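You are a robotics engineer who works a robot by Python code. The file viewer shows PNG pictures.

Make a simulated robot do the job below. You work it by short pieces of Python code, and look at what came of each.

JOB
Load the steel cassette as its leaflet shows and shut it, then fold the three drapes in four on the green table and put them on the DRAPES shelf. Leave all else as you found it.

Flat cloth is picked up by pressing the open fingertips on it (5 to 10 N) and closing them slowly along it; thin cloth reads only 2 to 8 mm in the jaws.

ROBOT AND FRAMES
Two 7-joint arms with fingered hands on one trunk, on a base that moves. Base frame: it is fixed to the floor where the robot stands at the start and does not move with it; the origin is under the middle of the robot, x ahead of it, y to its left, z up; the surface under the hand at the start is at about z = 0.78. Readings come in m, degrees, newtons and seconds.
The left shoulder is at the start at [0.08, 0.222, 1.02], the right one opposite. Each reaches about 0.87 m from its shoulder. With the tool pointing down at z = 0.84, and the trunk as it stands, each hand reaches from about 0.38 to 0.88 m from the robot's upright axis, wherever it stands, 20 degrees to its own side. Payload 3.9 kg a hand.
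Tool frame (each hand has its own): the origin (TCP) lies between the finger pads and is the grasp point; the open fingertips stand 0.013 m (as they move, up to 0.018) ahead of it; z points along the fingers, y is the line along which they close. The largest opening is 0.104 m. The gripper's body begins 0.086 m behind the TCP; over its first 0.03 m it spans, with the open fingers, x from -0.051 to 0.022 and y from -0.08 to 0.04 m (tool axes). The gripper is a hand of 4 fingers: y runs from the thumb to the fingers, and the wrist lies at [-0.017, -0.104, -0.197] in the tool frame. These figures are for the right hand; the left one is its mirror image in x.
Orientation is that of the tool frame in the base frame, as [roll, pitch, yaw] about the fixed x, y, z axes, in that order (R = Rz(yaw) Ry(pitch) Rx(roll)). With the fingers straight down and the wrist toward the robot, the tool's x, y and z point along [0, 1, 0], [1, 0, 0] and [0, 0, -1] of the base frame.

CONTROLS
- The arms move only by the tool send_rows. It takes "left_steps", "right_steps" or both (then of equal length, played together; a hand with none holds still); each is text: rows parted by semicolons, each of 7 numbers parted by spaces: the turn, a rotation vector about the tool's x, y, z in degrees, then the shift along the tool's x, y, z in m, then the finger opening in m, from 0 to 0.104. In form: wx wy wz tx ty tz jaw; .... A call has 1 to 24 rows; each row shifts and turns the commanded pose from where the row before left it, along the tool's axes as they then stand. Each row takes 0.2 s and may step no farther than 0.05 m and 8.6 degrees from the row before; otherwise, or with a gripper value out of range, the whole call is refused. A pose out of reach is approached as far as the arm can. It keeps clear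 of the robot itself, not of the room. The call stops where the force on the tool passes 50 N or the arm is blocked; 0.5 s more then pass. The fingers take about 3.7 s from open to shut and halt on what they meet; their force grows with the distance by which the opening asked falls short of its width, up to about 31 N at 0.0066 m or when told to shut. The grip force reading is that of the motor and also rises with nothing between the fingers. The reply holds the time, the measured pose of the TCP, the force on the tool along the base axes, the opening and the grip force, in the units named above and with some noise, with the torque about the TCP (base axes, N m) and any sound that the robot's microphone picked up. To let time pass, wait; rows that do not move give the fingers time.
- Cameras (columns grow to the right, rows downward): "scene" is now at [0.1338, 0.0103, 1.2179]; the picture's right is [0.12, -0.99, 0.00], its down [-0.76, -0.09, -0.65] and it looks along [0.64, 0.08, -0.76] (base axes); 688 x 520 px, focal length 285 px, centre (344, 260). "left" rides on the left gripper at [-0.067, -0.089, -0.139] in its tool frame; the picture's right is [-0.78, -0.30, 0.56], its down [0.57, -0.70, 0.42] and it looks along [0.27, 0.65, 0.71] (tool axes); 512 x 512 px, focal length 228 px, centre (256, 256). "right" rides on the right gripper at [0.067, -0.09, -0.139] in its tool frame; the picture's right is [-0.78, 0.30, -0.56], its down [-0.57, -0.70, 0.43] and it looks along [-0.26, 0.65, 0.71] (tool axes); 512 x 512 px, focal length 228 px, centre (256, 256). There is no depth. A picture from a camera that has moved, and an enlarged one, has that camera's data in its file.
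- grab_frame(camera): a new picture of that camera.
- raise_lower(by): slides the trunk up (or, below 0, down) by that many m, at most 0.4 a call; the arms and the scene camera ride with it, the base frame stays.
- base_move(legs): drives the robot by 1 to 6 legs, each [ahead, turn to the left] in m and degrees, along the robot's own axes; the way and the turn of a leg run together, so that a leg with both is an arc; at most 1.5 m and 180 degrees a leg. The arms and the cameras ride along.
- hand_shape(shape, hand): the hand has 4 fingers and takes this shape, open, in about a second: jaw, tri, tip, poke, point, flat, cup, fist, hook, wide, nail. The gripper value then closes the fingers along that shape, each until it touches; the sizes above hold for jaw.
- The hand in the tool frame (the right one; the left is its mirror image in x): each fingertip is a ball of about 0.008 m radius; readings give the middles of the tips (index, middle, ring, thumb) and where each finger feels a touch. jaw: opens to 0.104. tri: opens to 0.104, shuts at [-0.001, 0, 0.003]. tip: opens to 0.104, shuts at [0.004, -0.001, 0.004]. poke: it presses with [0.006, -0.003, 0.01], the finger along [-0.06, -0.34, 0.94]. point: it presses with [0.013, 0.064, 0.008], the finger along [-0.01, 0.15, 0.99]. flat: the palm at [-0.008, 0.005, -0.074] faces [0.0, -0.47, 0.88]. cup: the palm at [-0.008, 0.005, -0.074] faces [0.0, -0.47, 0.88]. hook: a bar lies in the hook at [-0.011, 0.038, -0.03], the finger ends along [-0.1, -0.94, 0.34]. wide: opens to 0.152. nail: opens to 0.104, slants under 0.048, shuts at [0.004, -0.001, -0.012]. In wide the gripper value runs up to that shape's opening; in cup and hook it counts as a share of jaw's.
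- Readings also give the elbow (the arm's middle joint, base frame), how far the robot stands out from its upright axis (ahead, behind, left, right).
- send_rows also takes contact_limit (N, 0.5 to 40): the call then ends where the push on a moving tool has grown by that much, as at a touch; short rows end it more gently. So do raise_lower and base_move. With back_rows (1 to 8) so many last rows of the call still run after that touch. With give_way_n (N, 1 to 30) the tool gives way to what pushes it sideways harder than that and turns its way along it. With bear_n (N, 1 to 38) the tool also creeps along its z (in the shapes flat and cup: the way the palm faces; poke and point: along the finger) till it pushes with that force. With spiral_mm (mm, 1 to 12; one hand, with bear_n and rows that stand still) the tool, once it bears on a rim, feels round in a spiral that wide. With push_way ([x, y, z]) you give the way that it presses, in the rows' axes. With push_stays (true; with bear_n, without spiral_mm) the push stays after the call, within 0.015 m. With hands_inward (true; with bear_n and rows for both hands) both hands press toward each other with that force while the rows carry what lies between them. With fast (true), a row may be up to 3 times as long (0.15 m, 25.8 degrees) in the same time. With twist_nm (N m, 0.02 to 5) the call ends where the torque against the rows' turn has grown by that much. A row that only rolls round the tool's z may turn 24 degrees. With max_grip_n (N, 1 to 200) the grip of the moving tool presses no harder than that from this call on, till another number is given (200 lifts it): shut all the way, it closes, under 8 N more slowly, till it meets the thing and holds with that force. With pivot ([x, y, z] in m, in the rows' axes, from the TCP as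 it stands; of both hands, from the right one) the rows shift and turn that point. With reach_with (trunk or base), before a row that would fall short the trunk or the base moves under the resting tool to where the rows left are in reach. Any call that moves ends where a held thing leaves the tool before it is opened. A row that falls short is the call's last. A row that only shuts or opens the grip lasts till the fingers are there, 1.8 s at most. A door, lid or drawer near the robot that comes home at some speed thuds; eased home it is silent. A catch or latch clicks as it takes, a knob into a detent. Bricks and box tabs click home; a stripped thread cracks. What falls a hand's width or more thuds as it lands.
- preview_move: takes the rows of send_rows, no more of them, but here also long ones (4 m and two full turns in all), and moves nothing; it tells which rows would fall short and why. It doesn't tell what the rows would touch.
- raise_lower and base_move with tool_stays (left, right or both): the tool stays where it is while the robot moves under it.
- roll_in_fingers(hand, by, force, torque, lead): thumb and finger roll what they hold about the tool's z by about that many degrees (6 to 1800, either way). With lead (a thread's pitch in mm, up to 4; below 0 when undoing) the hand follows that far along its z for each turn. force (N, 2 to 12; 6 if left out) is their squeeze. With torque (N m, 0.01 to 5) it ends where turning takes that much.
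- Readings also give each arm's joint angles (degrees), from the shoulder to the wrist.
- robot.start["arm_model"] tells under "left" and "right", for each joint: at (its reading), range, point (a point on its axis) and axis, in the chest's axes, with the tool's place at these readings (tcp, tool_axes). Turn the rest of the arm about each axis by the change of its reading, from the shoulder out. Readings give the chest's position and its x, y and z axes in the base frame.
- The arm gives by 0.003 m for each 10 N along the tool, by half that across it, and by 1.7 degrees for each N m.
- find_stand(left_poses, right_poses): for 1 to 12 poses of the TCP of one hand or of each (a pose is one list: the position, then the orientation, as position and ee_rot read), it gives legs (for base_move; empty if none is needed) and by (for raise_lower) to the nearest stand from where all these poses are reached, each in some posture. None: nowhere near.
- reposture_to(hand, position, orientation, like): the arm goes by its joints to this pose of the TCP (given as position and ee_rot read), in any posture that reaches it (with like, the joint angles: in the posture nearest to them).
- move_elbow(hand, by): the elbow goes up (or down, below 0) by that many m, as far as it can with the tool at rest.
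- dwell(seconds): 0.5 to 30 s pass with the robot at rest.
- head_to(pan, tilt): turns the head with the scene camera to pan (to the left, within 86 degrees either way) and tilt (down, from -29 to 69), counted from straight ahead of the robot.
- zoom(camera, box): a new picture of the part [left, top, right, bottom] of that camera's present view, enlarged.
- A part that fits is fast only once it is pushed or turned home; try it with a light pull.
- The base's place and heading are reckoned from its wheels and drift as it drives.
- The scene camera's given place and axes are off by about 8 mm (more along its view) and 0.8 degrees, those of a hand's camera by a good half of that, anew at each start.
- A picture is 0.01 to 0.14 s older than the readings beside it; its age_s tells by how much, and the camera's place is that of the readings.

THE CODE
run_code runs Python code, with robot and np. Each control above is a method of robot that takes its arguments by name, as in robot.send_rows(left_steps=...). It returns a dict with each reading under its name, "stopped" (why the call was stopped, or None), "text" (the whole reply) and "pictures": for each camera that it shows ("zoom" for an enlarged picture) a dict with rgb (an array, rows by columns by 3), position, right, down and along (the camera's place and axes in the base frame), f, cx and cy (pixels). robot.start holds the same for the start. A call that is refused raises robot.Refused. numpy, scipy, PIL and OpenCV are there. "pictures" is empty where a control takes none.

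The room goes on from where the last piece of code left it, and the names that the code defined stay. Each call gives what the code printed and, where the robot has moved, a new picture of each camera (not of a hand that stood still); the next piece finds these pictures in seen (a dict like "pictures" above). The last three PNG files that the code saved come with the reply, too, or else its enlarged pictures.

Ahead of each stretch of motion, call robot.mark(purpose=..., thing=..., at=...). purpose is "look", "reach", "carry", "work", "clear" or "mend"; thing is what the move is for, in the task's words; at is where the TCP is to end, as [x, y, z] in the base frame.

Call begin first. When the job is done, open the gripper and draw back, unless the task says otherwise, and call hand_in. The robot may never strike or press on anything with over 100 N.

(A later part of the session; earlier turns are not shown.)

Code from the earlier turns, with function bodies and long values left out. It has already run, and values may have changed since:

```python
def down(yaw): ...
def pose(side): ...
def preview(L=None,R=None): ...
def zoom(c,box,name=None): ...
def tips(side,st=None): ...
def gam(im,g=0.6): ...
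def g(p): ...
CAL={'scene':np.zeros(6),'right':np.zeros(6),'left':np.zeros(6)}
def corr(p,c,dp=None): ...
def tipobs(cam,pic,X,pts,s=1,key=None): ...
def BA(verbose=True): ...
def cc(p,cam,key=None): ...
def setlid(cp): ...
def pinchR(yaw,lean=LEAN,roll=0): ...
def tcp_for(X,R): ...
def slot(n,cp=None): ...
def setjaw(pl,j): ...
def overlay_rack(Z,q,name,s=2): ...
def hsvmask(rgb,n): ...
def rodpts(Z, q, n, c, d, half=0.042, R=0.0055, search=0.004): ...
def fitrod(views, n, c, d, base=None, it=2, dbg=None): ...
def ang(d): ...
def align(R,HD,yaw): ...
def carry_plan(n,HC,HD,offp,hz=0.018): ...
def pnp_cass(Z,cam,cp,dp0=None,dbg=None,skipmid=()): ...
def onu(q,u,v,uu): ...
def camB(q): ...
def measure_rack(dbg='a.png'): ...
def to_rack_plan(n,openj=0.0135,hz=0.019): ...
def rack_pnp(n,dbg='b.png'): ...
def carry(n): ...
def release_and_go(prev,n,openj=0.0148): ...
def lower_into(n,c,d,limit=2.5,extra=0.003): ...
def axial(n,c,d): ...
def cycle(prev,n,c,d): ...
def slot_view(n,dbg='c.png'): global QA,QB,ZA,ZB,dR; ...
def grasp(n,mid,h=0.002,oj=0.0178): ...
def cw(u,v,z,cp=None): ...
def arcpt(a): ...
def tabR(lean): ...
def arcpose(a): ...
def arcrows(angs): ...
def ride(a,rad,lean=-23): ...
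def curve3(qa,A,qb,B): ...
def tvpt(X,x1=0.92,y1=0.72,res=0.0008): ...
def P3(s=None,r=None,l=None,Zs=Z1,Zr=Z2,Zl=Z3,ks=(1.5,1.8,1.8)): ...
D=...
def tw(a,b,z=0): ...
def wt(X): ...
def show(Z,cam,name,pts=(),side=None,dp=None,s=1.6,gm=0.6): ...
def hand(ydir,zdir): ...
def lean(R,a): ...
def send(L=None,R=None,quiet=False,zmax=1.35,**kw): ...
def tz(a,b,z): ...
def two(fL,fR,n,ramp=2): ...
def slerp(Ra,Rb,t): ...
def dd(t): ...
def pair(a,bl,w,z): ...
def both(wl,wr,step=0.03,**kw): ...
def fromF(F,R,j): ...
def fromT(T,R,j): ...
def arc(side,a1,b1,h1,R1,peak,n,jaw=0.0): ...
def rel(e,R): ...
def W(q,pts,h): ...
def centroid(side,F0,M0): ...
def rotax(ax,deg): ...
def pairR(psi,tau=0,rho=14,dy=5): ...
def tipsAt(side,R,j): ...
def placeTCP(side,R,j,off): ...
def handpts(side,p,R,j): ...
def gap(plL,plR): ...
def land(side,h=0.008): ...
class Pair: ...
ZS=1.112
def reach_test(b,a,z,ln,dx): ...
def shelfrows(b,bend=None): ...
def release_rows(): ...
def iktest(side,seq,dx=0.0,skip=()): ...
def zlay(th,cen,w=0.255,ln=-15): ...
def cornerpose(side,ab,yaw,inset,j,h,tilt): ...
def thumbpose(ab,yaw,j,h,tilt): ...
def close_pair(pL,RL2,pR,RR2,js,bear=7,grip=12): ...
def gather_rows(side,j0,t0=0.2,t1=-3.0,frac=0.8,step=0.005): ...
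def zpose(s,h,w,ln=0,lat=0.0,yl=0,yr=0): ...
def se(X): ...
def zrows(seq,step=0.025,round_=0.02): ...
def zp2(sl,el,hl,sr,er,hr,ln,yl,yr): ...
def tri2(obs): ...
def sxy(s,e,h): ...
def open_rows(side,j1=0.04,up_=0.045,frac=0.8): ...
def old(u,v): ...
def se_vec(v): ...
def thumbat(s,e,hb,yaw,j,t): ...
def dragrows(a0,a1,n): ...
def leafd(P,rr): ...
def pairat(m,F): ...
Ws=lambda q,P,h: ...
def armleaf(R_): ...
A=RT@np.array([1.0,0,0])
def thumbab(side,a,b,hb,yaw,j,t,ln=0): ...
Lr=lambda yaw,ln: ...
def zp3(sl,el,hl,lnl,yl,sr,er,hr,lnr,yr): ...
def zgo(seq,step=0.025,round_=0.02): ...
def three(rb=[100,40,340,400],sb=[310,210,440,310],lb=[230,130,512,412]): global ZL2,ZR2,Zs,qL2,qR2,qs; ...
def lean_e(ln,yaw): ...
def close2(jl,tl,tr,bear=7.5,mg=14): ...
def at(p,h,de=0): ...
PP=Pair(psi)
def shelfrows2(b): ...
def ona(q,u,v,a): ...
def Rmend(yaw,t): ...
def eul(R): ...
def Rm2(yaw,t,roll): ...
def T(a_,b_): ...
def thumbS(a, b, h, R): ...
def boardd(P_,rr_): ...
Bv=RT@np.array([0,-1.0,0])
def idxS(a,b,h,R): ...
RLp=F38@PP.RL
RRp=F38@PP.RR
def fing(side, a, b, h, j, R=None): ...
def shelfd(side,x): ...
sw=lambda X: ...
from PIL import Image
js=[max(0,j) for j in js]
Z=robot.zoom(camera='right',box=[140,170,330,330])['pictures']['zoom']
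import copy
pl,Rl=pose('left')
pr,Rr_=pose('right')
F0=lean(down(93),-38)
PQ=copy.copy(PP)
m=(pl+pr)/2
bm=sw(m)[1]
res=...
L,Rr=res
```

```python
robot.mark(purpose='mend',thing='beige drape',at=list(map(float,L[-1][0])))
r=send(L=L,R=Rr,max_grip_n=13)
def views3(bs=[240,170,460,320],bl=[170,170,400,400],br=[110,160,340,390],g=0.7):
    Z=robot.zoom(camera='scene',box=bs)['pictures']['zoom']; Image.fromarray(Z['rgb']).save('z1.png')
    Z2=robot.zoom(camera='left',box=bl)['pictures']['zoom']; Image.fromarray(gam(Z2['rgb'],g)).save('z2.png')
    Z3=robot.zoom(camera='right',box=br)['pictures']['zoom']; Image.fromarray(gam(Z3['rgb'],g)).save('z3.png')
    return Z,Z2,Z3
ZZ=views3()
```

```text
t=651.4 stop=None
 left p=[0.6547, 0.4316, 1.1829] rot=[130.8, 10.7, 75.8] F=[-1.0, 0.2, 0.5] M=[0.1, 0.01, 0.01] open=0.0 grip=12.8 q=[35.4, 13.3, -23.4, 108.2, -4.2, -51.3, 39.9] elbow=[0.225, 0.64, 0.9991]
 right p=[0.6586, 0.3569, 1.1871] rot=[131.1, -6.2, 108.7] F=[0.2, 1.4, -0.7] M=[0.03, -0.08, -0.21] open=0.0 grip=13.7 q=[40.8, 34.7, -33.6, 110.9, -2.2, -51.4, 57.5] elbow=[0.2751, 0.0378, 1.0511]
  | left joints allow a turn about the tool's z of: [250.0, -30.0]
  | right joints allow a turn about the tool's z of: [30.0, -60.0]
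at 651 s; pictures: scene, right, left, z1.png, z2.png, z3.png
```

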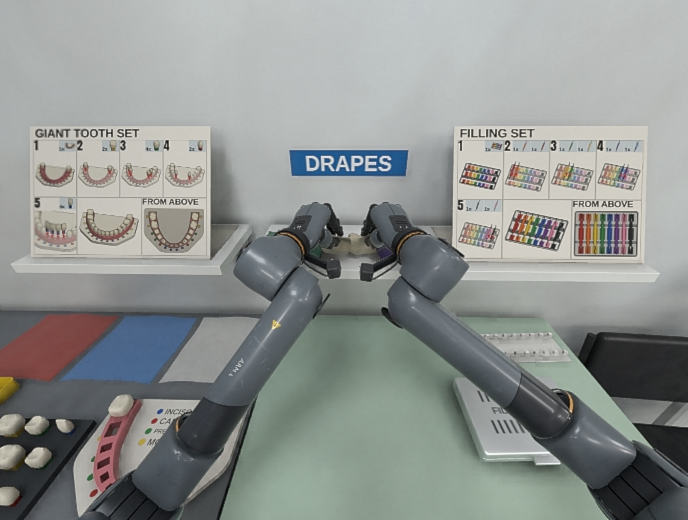

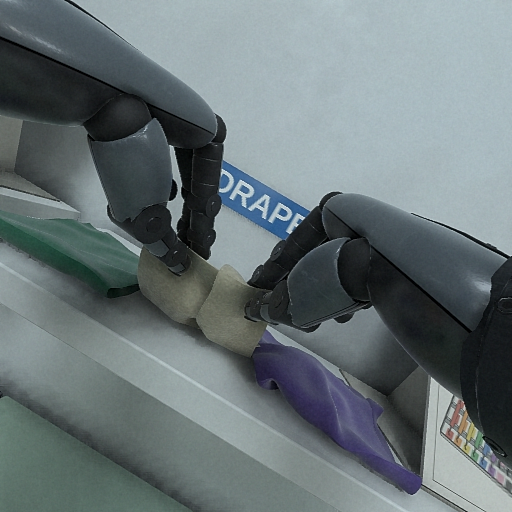

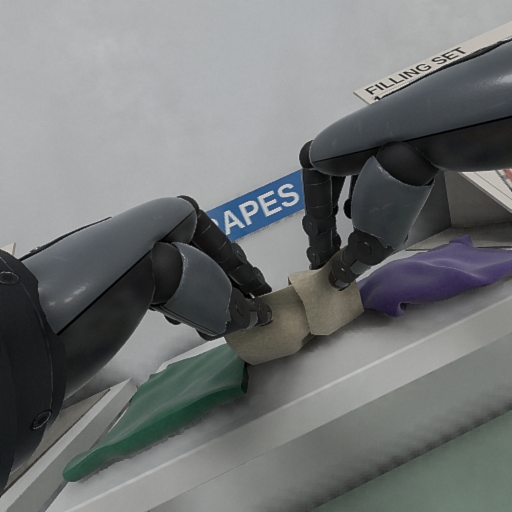

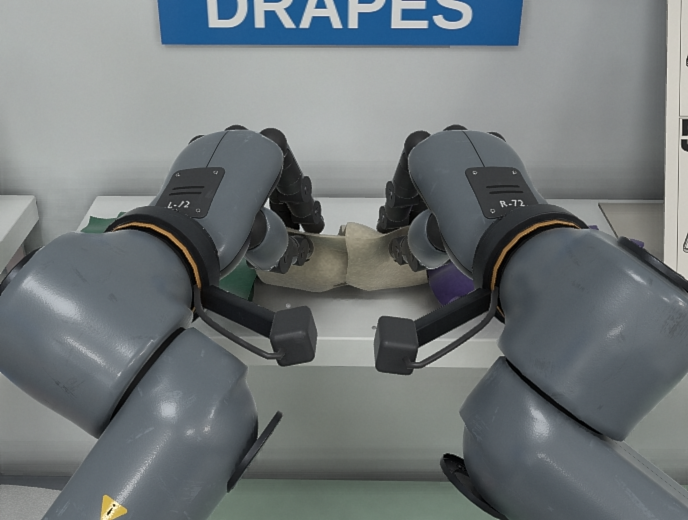

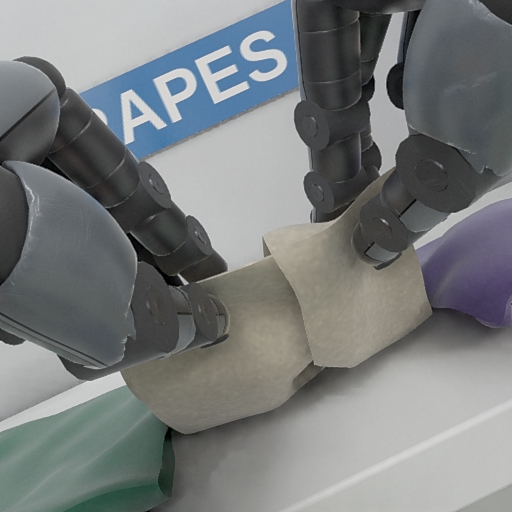

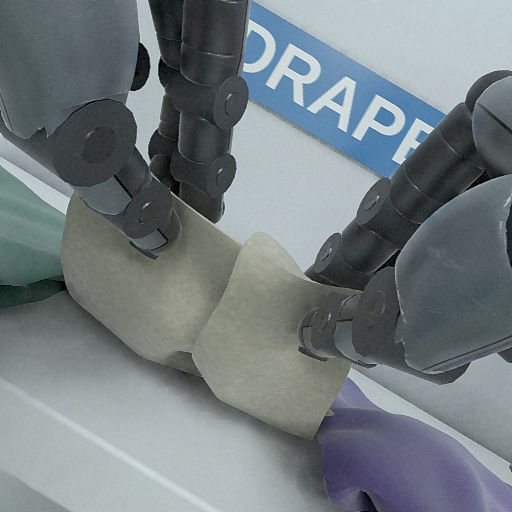

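```python
L,Rr=PQ.rows([(tz(0.42,bm,ZS+0.125),lean(down(93),-45)),(tz(0.455,bm-0.004,ZS+0.185),lean(down(93),-48))],step=0.02,rstep=7,round_=0.01)
print([ (sw(p),j) for p,R,j in L])
robot.mark(purpose='mend',thing='beige drape',at=list(map(float,L[-1][0])))
r=send(L=L,R=Rr,max_grip_n=13)
ZZ=views3(bs=[240,130,460,300],bl=[170,200,420,450],br=[100,190,350,440])
```

```text
[([0.399, 0.198, 0.076], 0.0), ([0.404, 0.198, 0.087], 0.0), ([0.412, 0.198, 0.103], 0.0), ([0.419, 0.198, 0.119], 0.0), ([0.428, 0.197, 0.135], 0.0), ([0.437, 0.196, 0.151], 0.0), ([0.446, 0.195, 0.166], 0.0), ([0.453, 0.194, 0.177], 0.0), ([0.456, 0.194, 0.182], 0.0)]
t=653.6 stop=None
 left p=[0.7148, 0.439, 1.2937] rot=[124.8, 9.5, 75.2] F=[-1.1, 0.2, 0.4] M=[0.09, 0.01, 0.04] open=0.0 grip=12.6 q=[53.2, 14.9, -18.6, 94.1, 2.0, -48.3, 38.4] elbow=[0.289, 0.632, 1.0719]
 right p=[0.7168, 0.3635, 1.3003] rot=[125.6, -4.1, 108.9] F=[0.3, 1.5, -1.0] M=[0.05, -0.1, -0.23] open=0.0 grip=13.2 q=[57.9, 33.5, -31.9, 96.7, 5.1, -48.5, 53.2] elbow=[0.327, 0.067, 1.12]
  | left joints allow a turn about the tool's z of: [210.0, -30.0]
  | right joints allow a turn about the tool's z of: [30.0, -40.0]
at 654 s; pictures: scene, right, left, z1.png, z2.png, z3.png
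```

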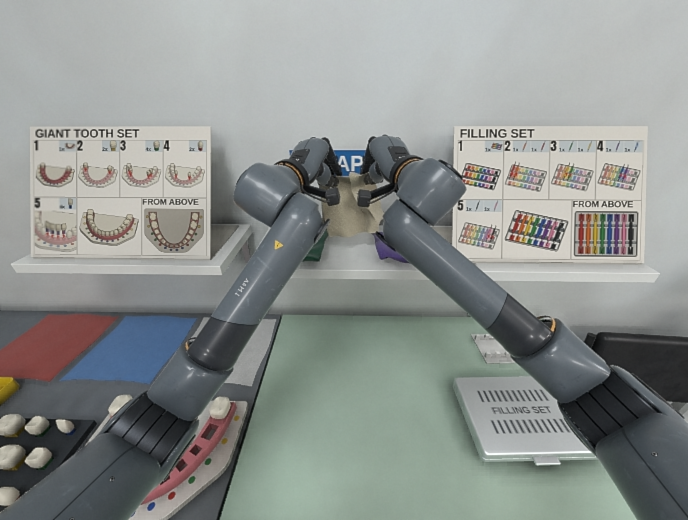

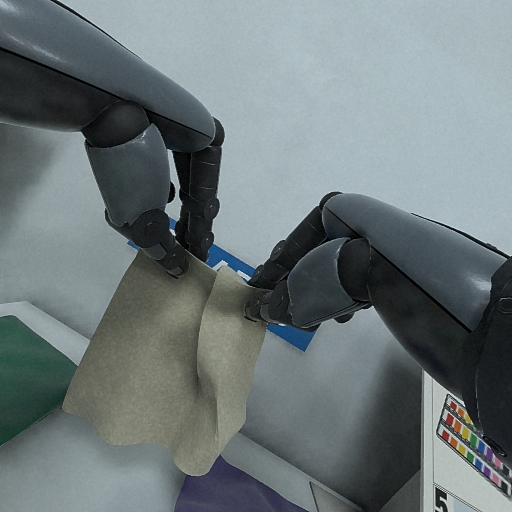

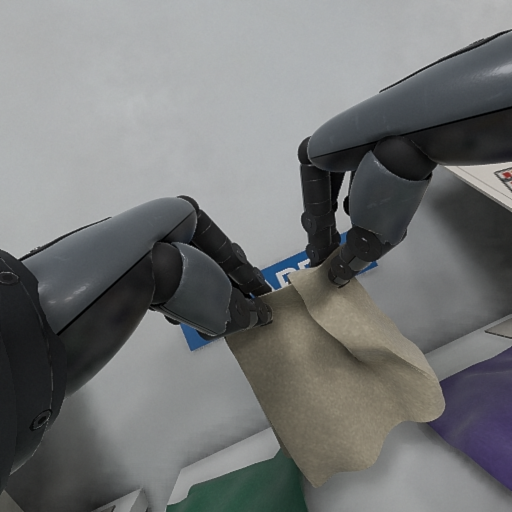

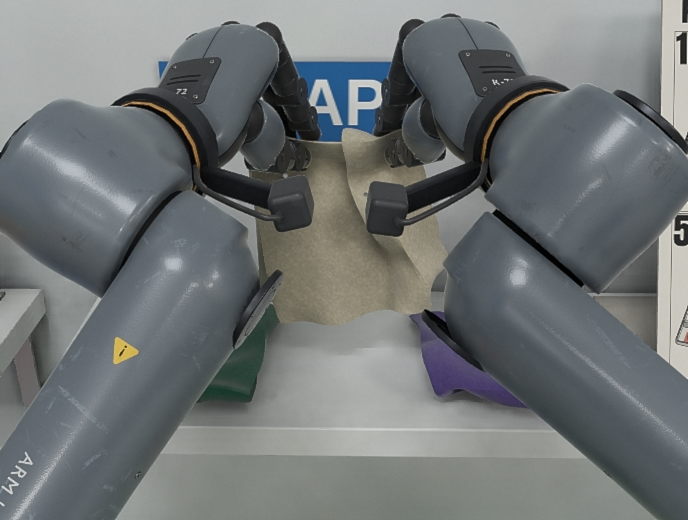

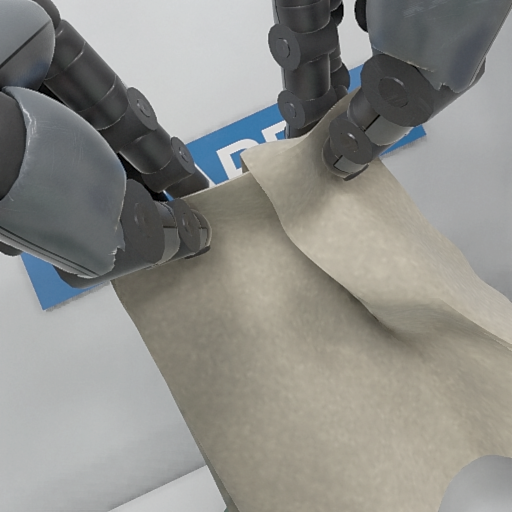

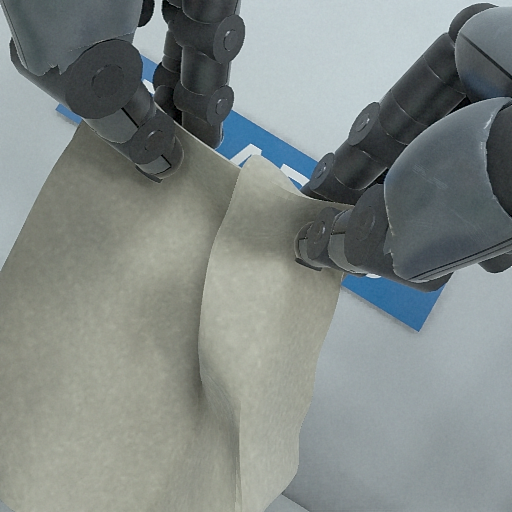

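```python
ZL=zoom('left',[240,320,470,512]); qL=show(ZL,'left','z2.png',s=1.8,gm=0.7)
ZR=zoom('right',[40,300,290,500]); qR=show(ZR,'right','z3.png',s=1.8,gm=0.7)
ZS_=zoom('scene',[300,165,400,265]); qS=show(ZS_,'scene','z1.png',dp=D['s8'],s=1.6,gm=0.8)
```

```text
at 655 s; pictures: z2.png, z3.png, z1.png
```

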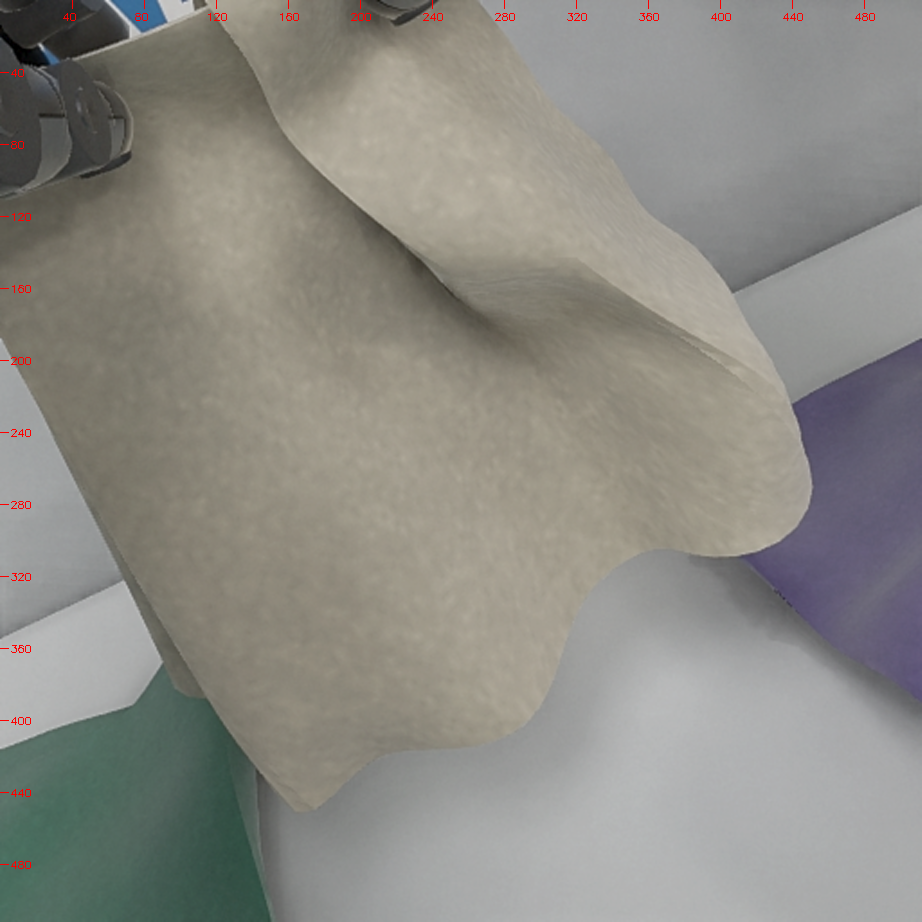

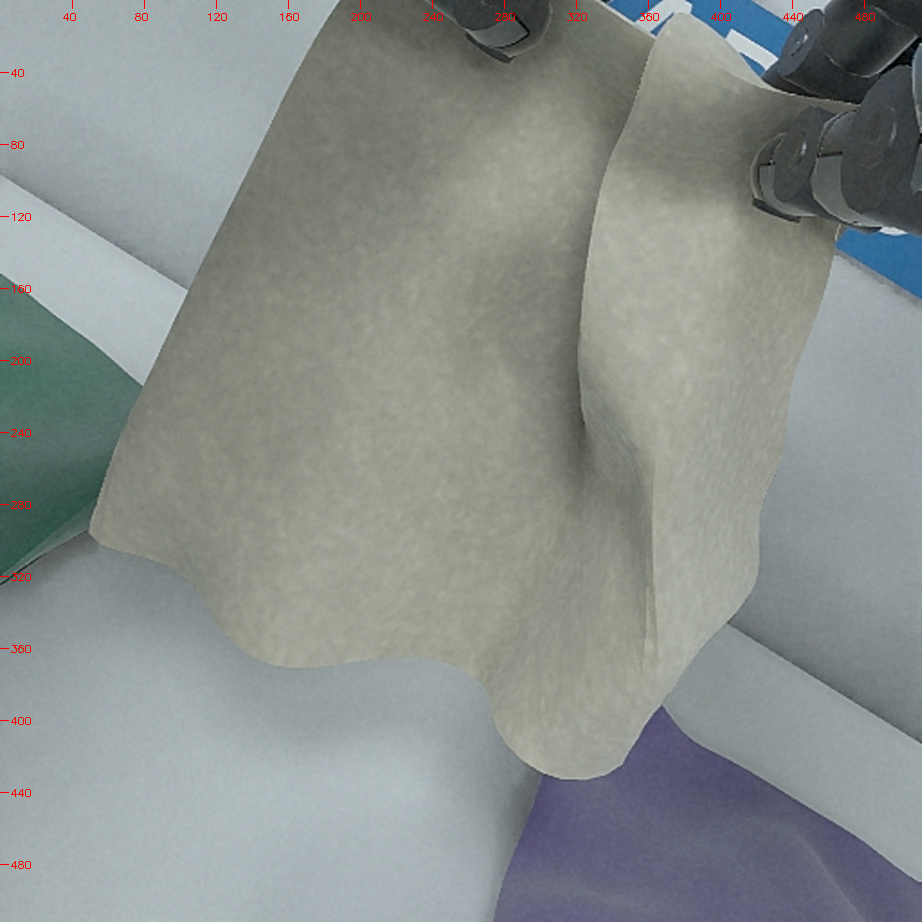

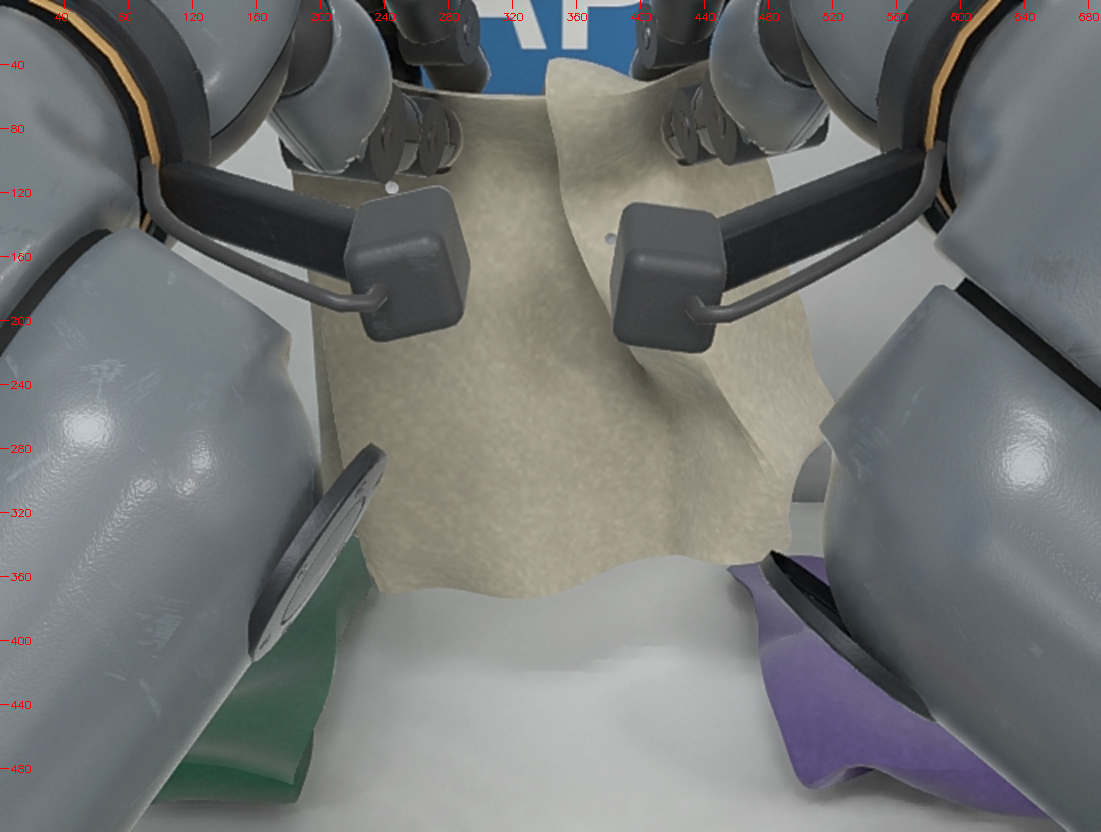

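```python
print('left bottom',T((qL,170,449),(qR,52,299)),T((qL,170,449),(qR,52,299),(qS,236,369)))
print('round',T((qL,430,304),(qR,320,432)))
print('mid',T((qL,285,410),(qR,150,368)))
print('corner?',T((qS,520,258),(qR,420,320)))
for h in [0.03,0.04,0.05,0.06,0.07]:
    print(h,Ws(qR,[(420,320),(345,425),(412,285)],h),Ws(qL,[(100,383),(448,285),(380,130)],h))
```

```text
Traceback (most recent call last):
  File "code379", line 1, in <module>
    print('left bottom',T((qL,170,449),(qR,52,299)),T((qL,170,449),(qR,52,299),(qS,236,369)))
                                                    ~^^^^^^^^^^^^^^^^^^^^^^^^^^^^^^^^^^^^^^^
TypeError: T() takes 2 positional arguments but 3 were given
at 655 s; pictures: none, as the robot has not moved
```

```python
print('left bottom',T((qL,170,449),(qR,52,299)),T((qR,52,299),(qS,236,369)))
print('round',T((qL,430,304),(qR,320,432)))
print('mid',T((qL,285,410),(qR,150,368)))
print('corner?',T((qS,520,258),(qR,420,320)))
for h in [0.03,0.04,0.05,0.06,0.07]:
    print(h,Ws(qR,[(420,320),(345,425),(412,285)],h),Ws(qL,[(100,383),(448,285),(380,130)],h))
```

```text
left bottom ([0.5, 0.174, 0.005], [0.0014, 0.0014]) ([0.468, 0.185, 0.035], [0.0019, 0.0019])
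round ([0.552, 0.318, -0.029], [0.0046, 0.0046])
mid ([0.517, 0.225, -0.014], [0.0028, 0.0028])
corner? ([0.477, 0.312, 0.09], [0.0019, 0.0019])
0.03 [[0.598, 0.35], [0.495, 0.313], [0.633, 0.343]] [[0.511, 0.157], [0.479, 0.298], [0.596, 0.357]]
0.04 [[0.579, 0.344], [0.481, 0.309], [0.611, 0.337]] [[0.497, 0.159], [0.466, 0.292], [0.577, 0.348]]
0.05 [[0.559, 0.338], [0.468, 0.305], [0.59, 0.332]] [[0.483, 0.162], [0.454, 0.287], [0.558, 0.339]]
0.06 [[0.54, 0.332], [0.455, 0.302], [0.568, 0.326]] [[0.469, 0.165], [0.442, 0.281], [0.539, 0.33]]
0.07 [[0.52, 0.326], [0.442, 0.298], [0.546, 0.321]] [[0.454, 0.168], [0.43, 0.275], [0.519, 0.321]]
at 655 s; pictures: none, as the robot has not moved
```

```python
pl,Rl=pose('left'); pr,Rr_=pose('right')
L=[(pl-Bv*0.004*(i+1),Rl,0.0) for i in range(5)]
print(sw(pl),sw(L[-1][0]))
robot.mark(purpose='mend',thing='beige drape',at=list(map(float,L[-1][0])))
r=send(L=L+[L[-1]]*2,max_grip_n=13,contact_limit=5)
print(sw(pose('left')[0]),sw(pose('right')[0]))
ZZ=views3(bs=[280,140,420,270],bl=[200,220,490,510],br=[20,190,320,490])
```

```text
[0.456, 0.194, 0.182] [0.456, 0.174, 0.182]
t=656.2 stop=stopped in row 4 (left hand): the force on the tool changed by as much as was asked; the commanded pose now lies on the row's line, as far along as the tool got
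 left p=[0.7139, 0.4467, 1.2932] rot=[124.6, 9.6, 74.9] F=[-0.9, -0.9, 0.5] M=[0.11, 0.05, 0.03] open=0.0 grip=13.0 q=[52.6, 15.7, -18.0, 95.0, 3.4, -48.1, 37.7] elbow=[0.287, 0.6371, 1.07]
  | left joints allow a turn about the tool's z of: [210.0, -30.0]
  | stopped in row 4 (left hand): the force on the tool changed by as much as was asked; the commanded pose now lies on the row's line, as far along as the tool got
[0.456, 0.186, 0.181] [0.454, 0.268, 0.188]
at 657 s; pictures: scene, left, z1.png, z2.png, z3.png
```

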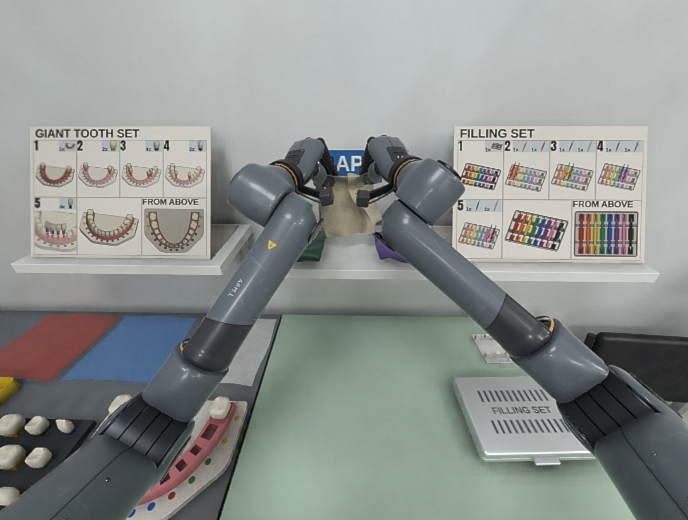

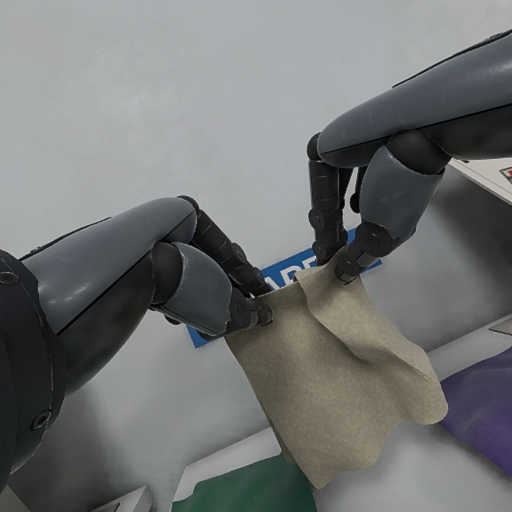

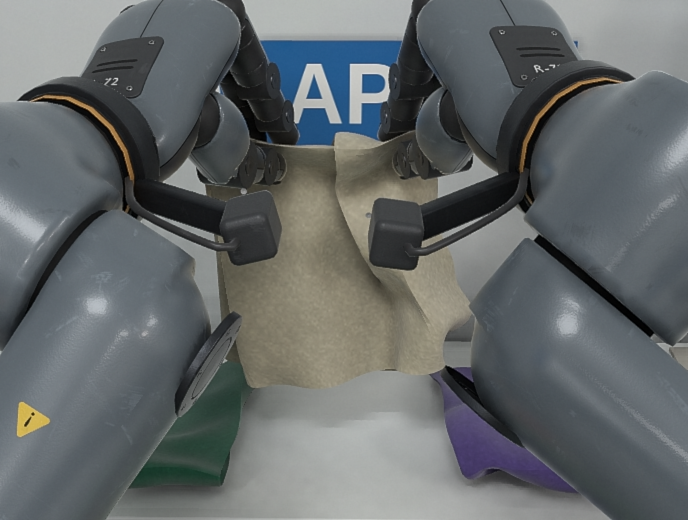

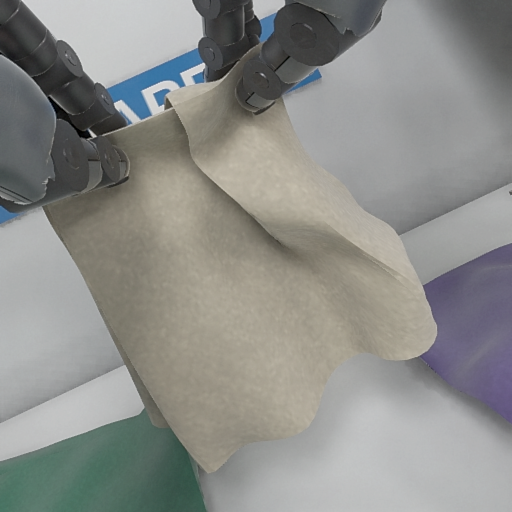

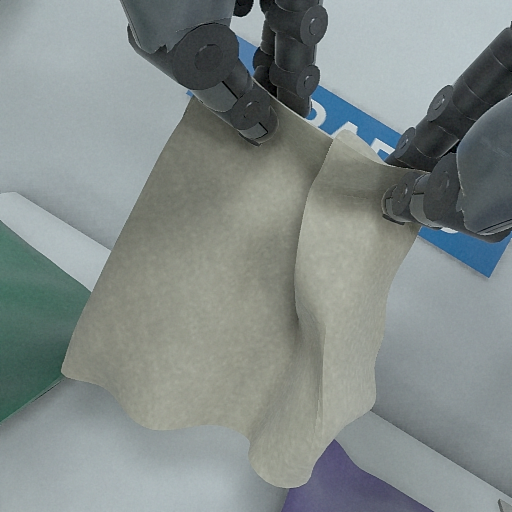

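```python
pl,Rl=pose('left'); pr,Rr_=pose('right')
F1=lean(down(93),-48)
m=(pl+pr)/2
PQ.m=m; PQ.F=F1; PQ.oL=F1.T@(pl+Bv*0.0015-m); PQ.oR=F1.T@(pr-m)
print(sw(m),PQ.oL,PQ.oR)
wp=[(tz(0.51,0.221,ZS+0.188),lean(down(93),-48)),(tz(0.553,0.219,ZS+0.182),lean(down(93),-48)),(tz(0.545,0.219,ZS+0.146),lean(down(93),-47.5)),(tz(0.508,0.217,ZS+0.116),lean(down(93),-46)),(tz(0.465,0.215,ZS+0.075),lean(down(93),-43))]
L,Rr=PQ.rows(wp,step=0.016,rstep=7,round_=0.012)
print(len(L),[ sw((p+q)/2) for (p,R,j),(q,_,_) in zip(L,Rr)])
pv=preview(L=L,R=Rr) if 'preview' in globals() else None
```

```text
[0.455, 0.227, 0.185] [ 0.0394 -0.0014  0.0013] [-0.0409  0.0013 -0.0012]
17 [[0.46, 0.227, 0.185], [0.471, 0.226, 0.186], [0.486, 0.224, 0.187], [0.502, 0.223, 0.187], [0.518, 0.221, 0.187], [0.533, 0.221, 0.185], [0.548, 0.22, 0.181], [0.549, 0.22, 0.166], [0.545, 0.22, 0.15], [0.535, 0.219, 0.138], [0.523, 0.219, 0.128], [0.511, 0.218, 0.118], [0.499, 0.217, 0.108], [0.488, 0.217, 0.097], [0.476, 0.216, 0.086], [0.469, 0.216, 0.079], [0.465, 0.216, 0.075]]
every row is in reach
left fingertips at the last pose, as now bent (base frame): [[0.727, 0.45, 1.186], [0.731, 0.467, 1.181], [0.681, 0.506, 1.216], [0.717, 0.457, 1.172]]
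right fingertips at the last pose, as now bent (base frame): [[0.729, 0.386, 1.191], [0.735, 0.369, 1.189], [0.687, 0.329, 1.224], [0.722, 0.376, 1.179]]
at 657 s; pictures: scene
```

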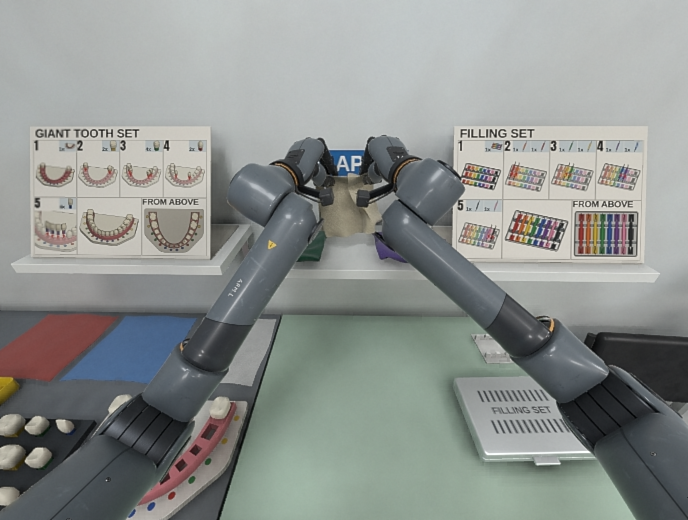

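```python
robot.mark(purpose='mend',thing='beige drape',at=list(map(float,L[-1][0])))
r=send(L=L,R=Rr,max_grip_n=13)
ZZ=views3(bs=[270,180,430,290],bl=[180,200,420,440],br=[100,180,340,420])
```

```text
t=660.9 stop=None
 left p=[0.7225, 0.4581, 1.1836] rot=[129.4, 10.7, 76.1] F=[-1.3, -0.1, 0.2] M=[0.08, -0.01, 0.03] open=0.0 grip=12.7 q=[42.0, 13.3, -19.0, 93.6, 0.5, -41.8, 36.5] elbow=[0.2512, 0.637, 1.024]
 right p=[0.7265, 0.3777, 1.1904] rot=[129.7, -5.7, 108.6] F=[0.3, 1.8, -0.7] M=[0.05, -0.08, -0.22] open=0.0 grip=12.7 q=[48.3, 27.5, -33.6, 93.2, -3.8, -43.0, 55.8] elbow=[0.3029, 0.0821, 1.0659]
  | left joints allow a turn about the tool's z of: [40.0, -30.0]
  | right joints allow a turn about the tool's z of: [30.0, -50.0]
at 661 s; pictures: scene, right, left, z1.png, z2.png, z3.png
```

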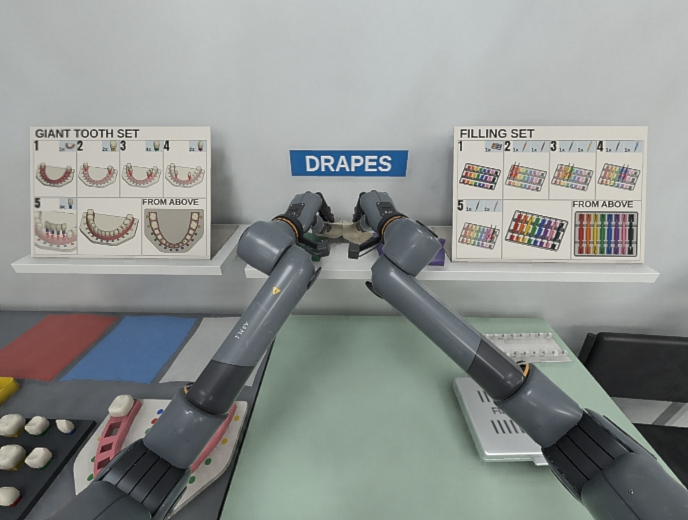

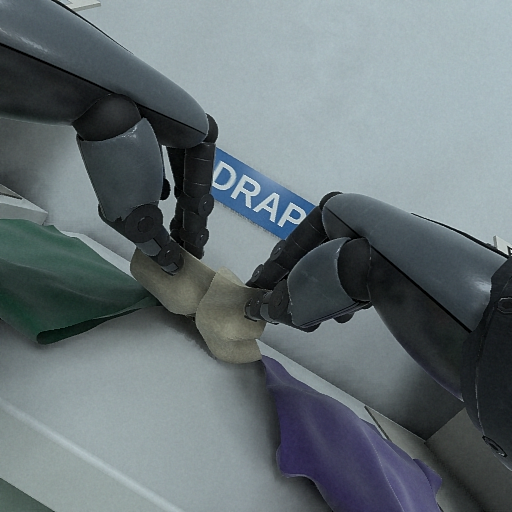

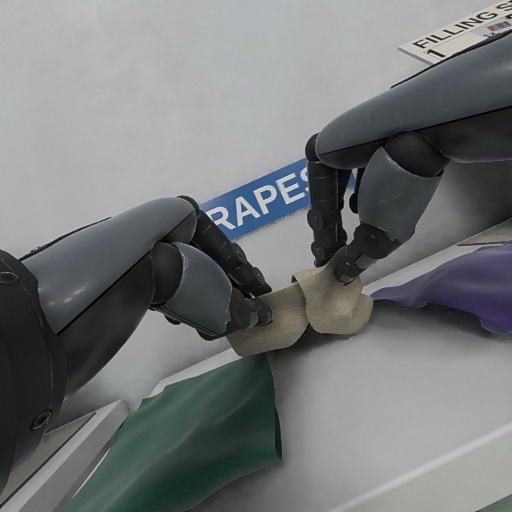

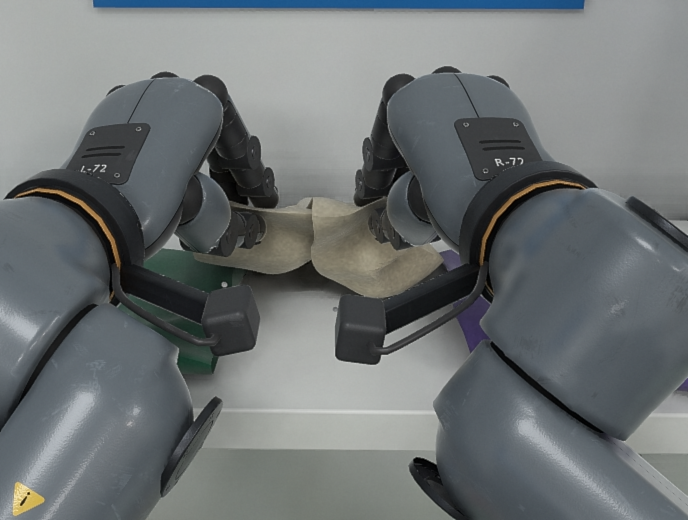

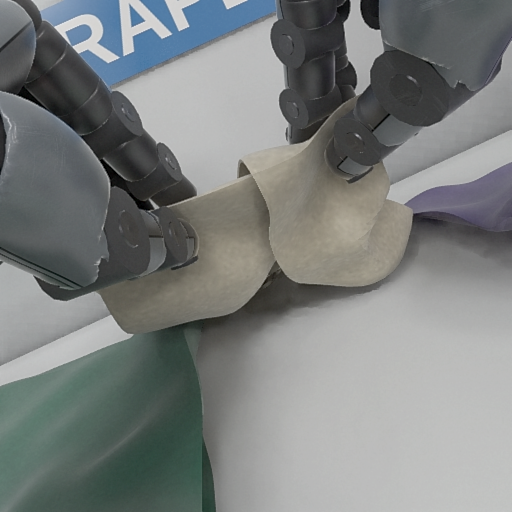

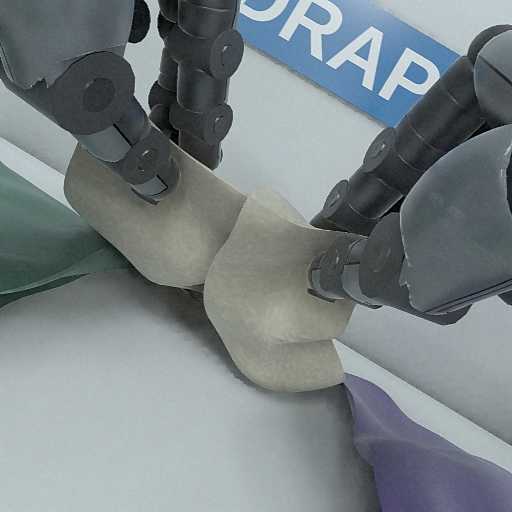

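```python
L,Rr=PQ.rows([(tz(0.438,0.214,ZS+0.054),lean(down(93),-41)),(tz(0.422,0.213,ZS+0.032),lean(down(93),-38))],step=0.014,rstep=7,round_=0.01)
print([ sw((p+q)/2) for (p,R,j),(q,_,_) in zip(L,Rr)])
robot.mark(purpose='mend',thing='beige drape',at=list(map(float,L[-1][0])))
r=send(L=L,R=Rr,max_grip_n=13)
for s in ['left','right']:
    print(s,[sw(X) for X in tips(s)])
ZZ=views3(bs=[290,195,410,280],bl=[200,200,400,400],br=[130,190,330,390])
```

```text
[[0.462, 0.216, 0.072], [0.455, 0.216, 0.067], [0.446, 0.215, 0.06], [0.437, 0.215, 0.052], [0.429, 0.214, 0.042], [0.424, 0.214, 0.035], [0.422, 0.214, 0.032]]
t=662.7 stop=None
 left p=[0.6797, 0.4574, 1.1416] rot=[134.8, 11.5, 76.8] F=[-1.1, 0.1, 0.6] M=[0.08, 0.0, 0.0] open=0.0 grip=13.2 q=[34.6, 15.1, -21.5, 103.1, 1.0, -48.2, 37.6] elbow=[0.221, 0.651, 0.9979]
 right p=[0.6832, 0.3775, 1.1477] rot=[134.9, -7.6, 108.1] F=[0.5, 1.5, -0.5] M=[0.02, -0.05, -0.17] open=0.0 grip=12.5 q=[41.9, 29.3, -35.2, 102.8, -2.8, -49.5, 57.0] elbow=[0.2809, 0.0651, 1.0432]
  | left joints allow a turn about the tool's z of: [230.0, -30.0]
  | right joints allow a turn about the tool's z of: [30.0, -50.0]
left [[0.426, 0.182, 0.031], [0.43, 0.165, 0.026], [0.387, 0.124, 0.065], [0.416, 0.174, 0.018]]
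right [[0.425, 0.246, 0.037], [0.43, 0.262, 0.034], [0.384, 0.301, 0.073], [0.417, 0.254, 0.025]]
at 663 s; pictures: scene, right, left, z1.png, z2.png, z3.png
```

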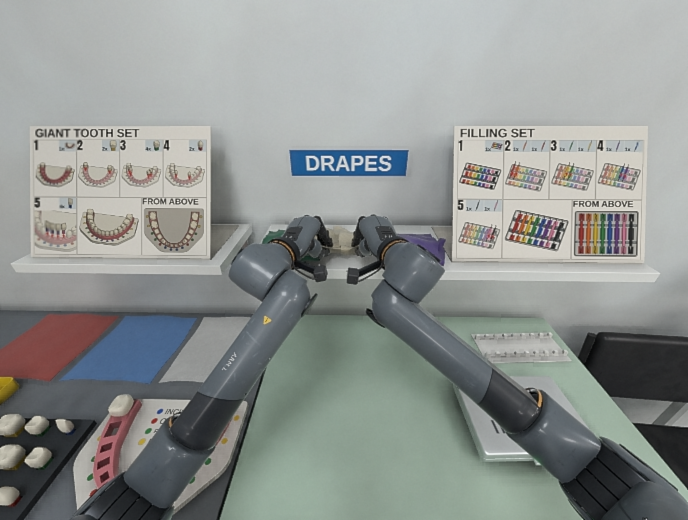

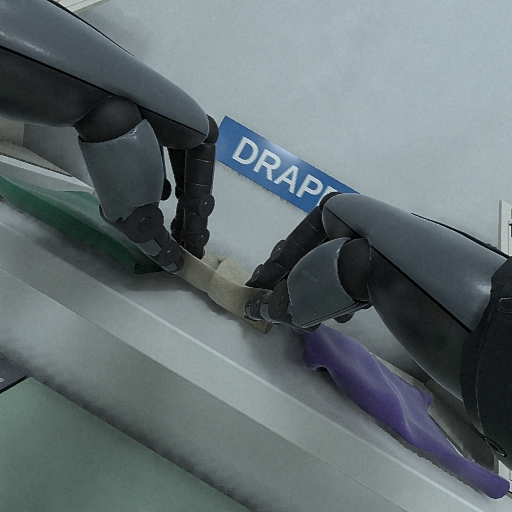

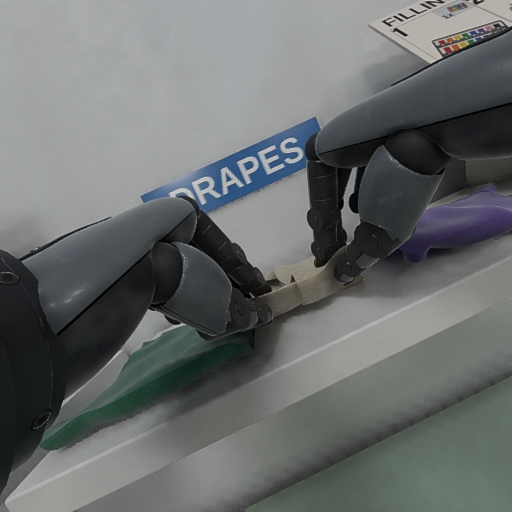

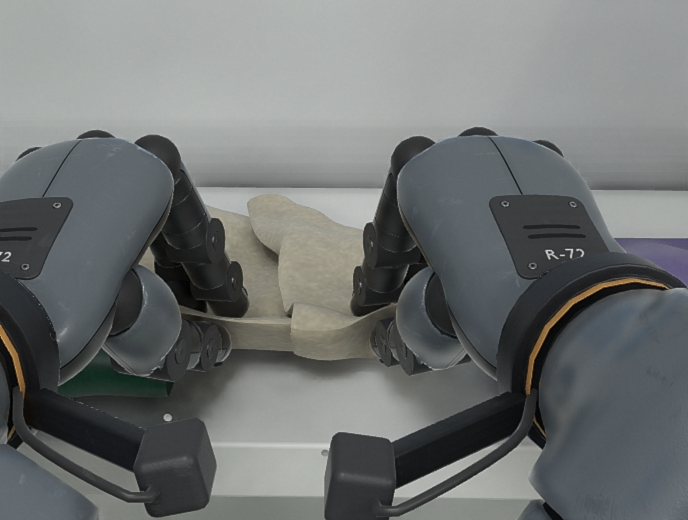

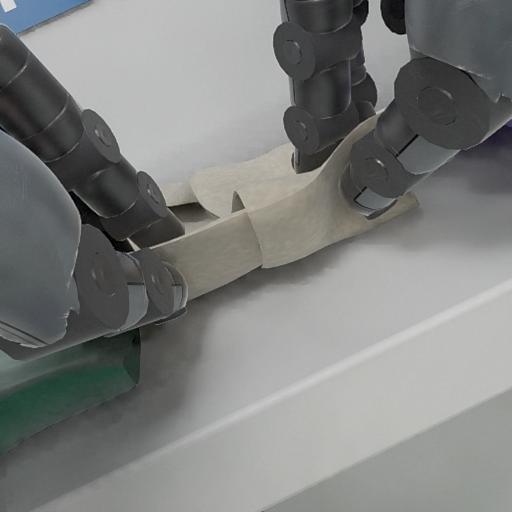

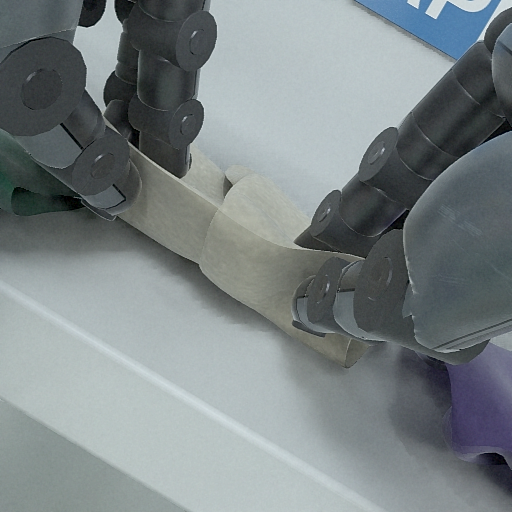

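```python
qS=corr(ZZ[0],CAL['scene'],D['s8']); qL=corr(ZZ[1],CAL['left'],None); qR=corr(ZZ[2],CAL['right'],None)
print(T((qL,419,206),(qR,348,366)))
for h in [0,0.005,0.01,0.02]:
    print(h,Ws(qL,[(419,206),(400,188)],h),Ws(qR,[(348,366),(375,345)],h),Ws(qS,[(250,197),(330,218),(365,230)],h))
ZL=zoom('left',[320,240,400,310]); qL=show(ZL,'left','z2.png',s=1.6,gm=0.6)
ZR=zoom('right',[230,290,320,360]); qR=show(ZR,'right','z3.png',s=1.6,gm=0.5)
```

```text
([0.476, 0.283, -0.014], [0.0041, 0.0041])
0 [[0.432, 0.263], [0.455, 0.269]] [[0.45, 0.278], [0.488, 0.291]] [[0.604, 0.186], [0.579, 0.226], [0.566, 0.243]]
0.005 [[0.42, 0.258], [0.441, 0.264]] [[0.436, 0.275], [0.471, 0.287]] [[0.593, 0.187], [0.569, 0.226], [0.555, 0.243]]
0.01 [[0.407, 0.253], [0.427, 0.258]] [[0.422, 0.272], [0.455, 0.283]] [[0.581, 0.187], [0.558, 0.226], [0.545, 0.243]]
0.02 [[0.383, 0.242], [0.4, 0.247]] [[0.393, 0.267], [0.421, 0.276]] [[0.559, 0.189], [0.536, 0.227], [0.524, 0.243]]
at 663 s; pictures: z2.png, z3.png
```

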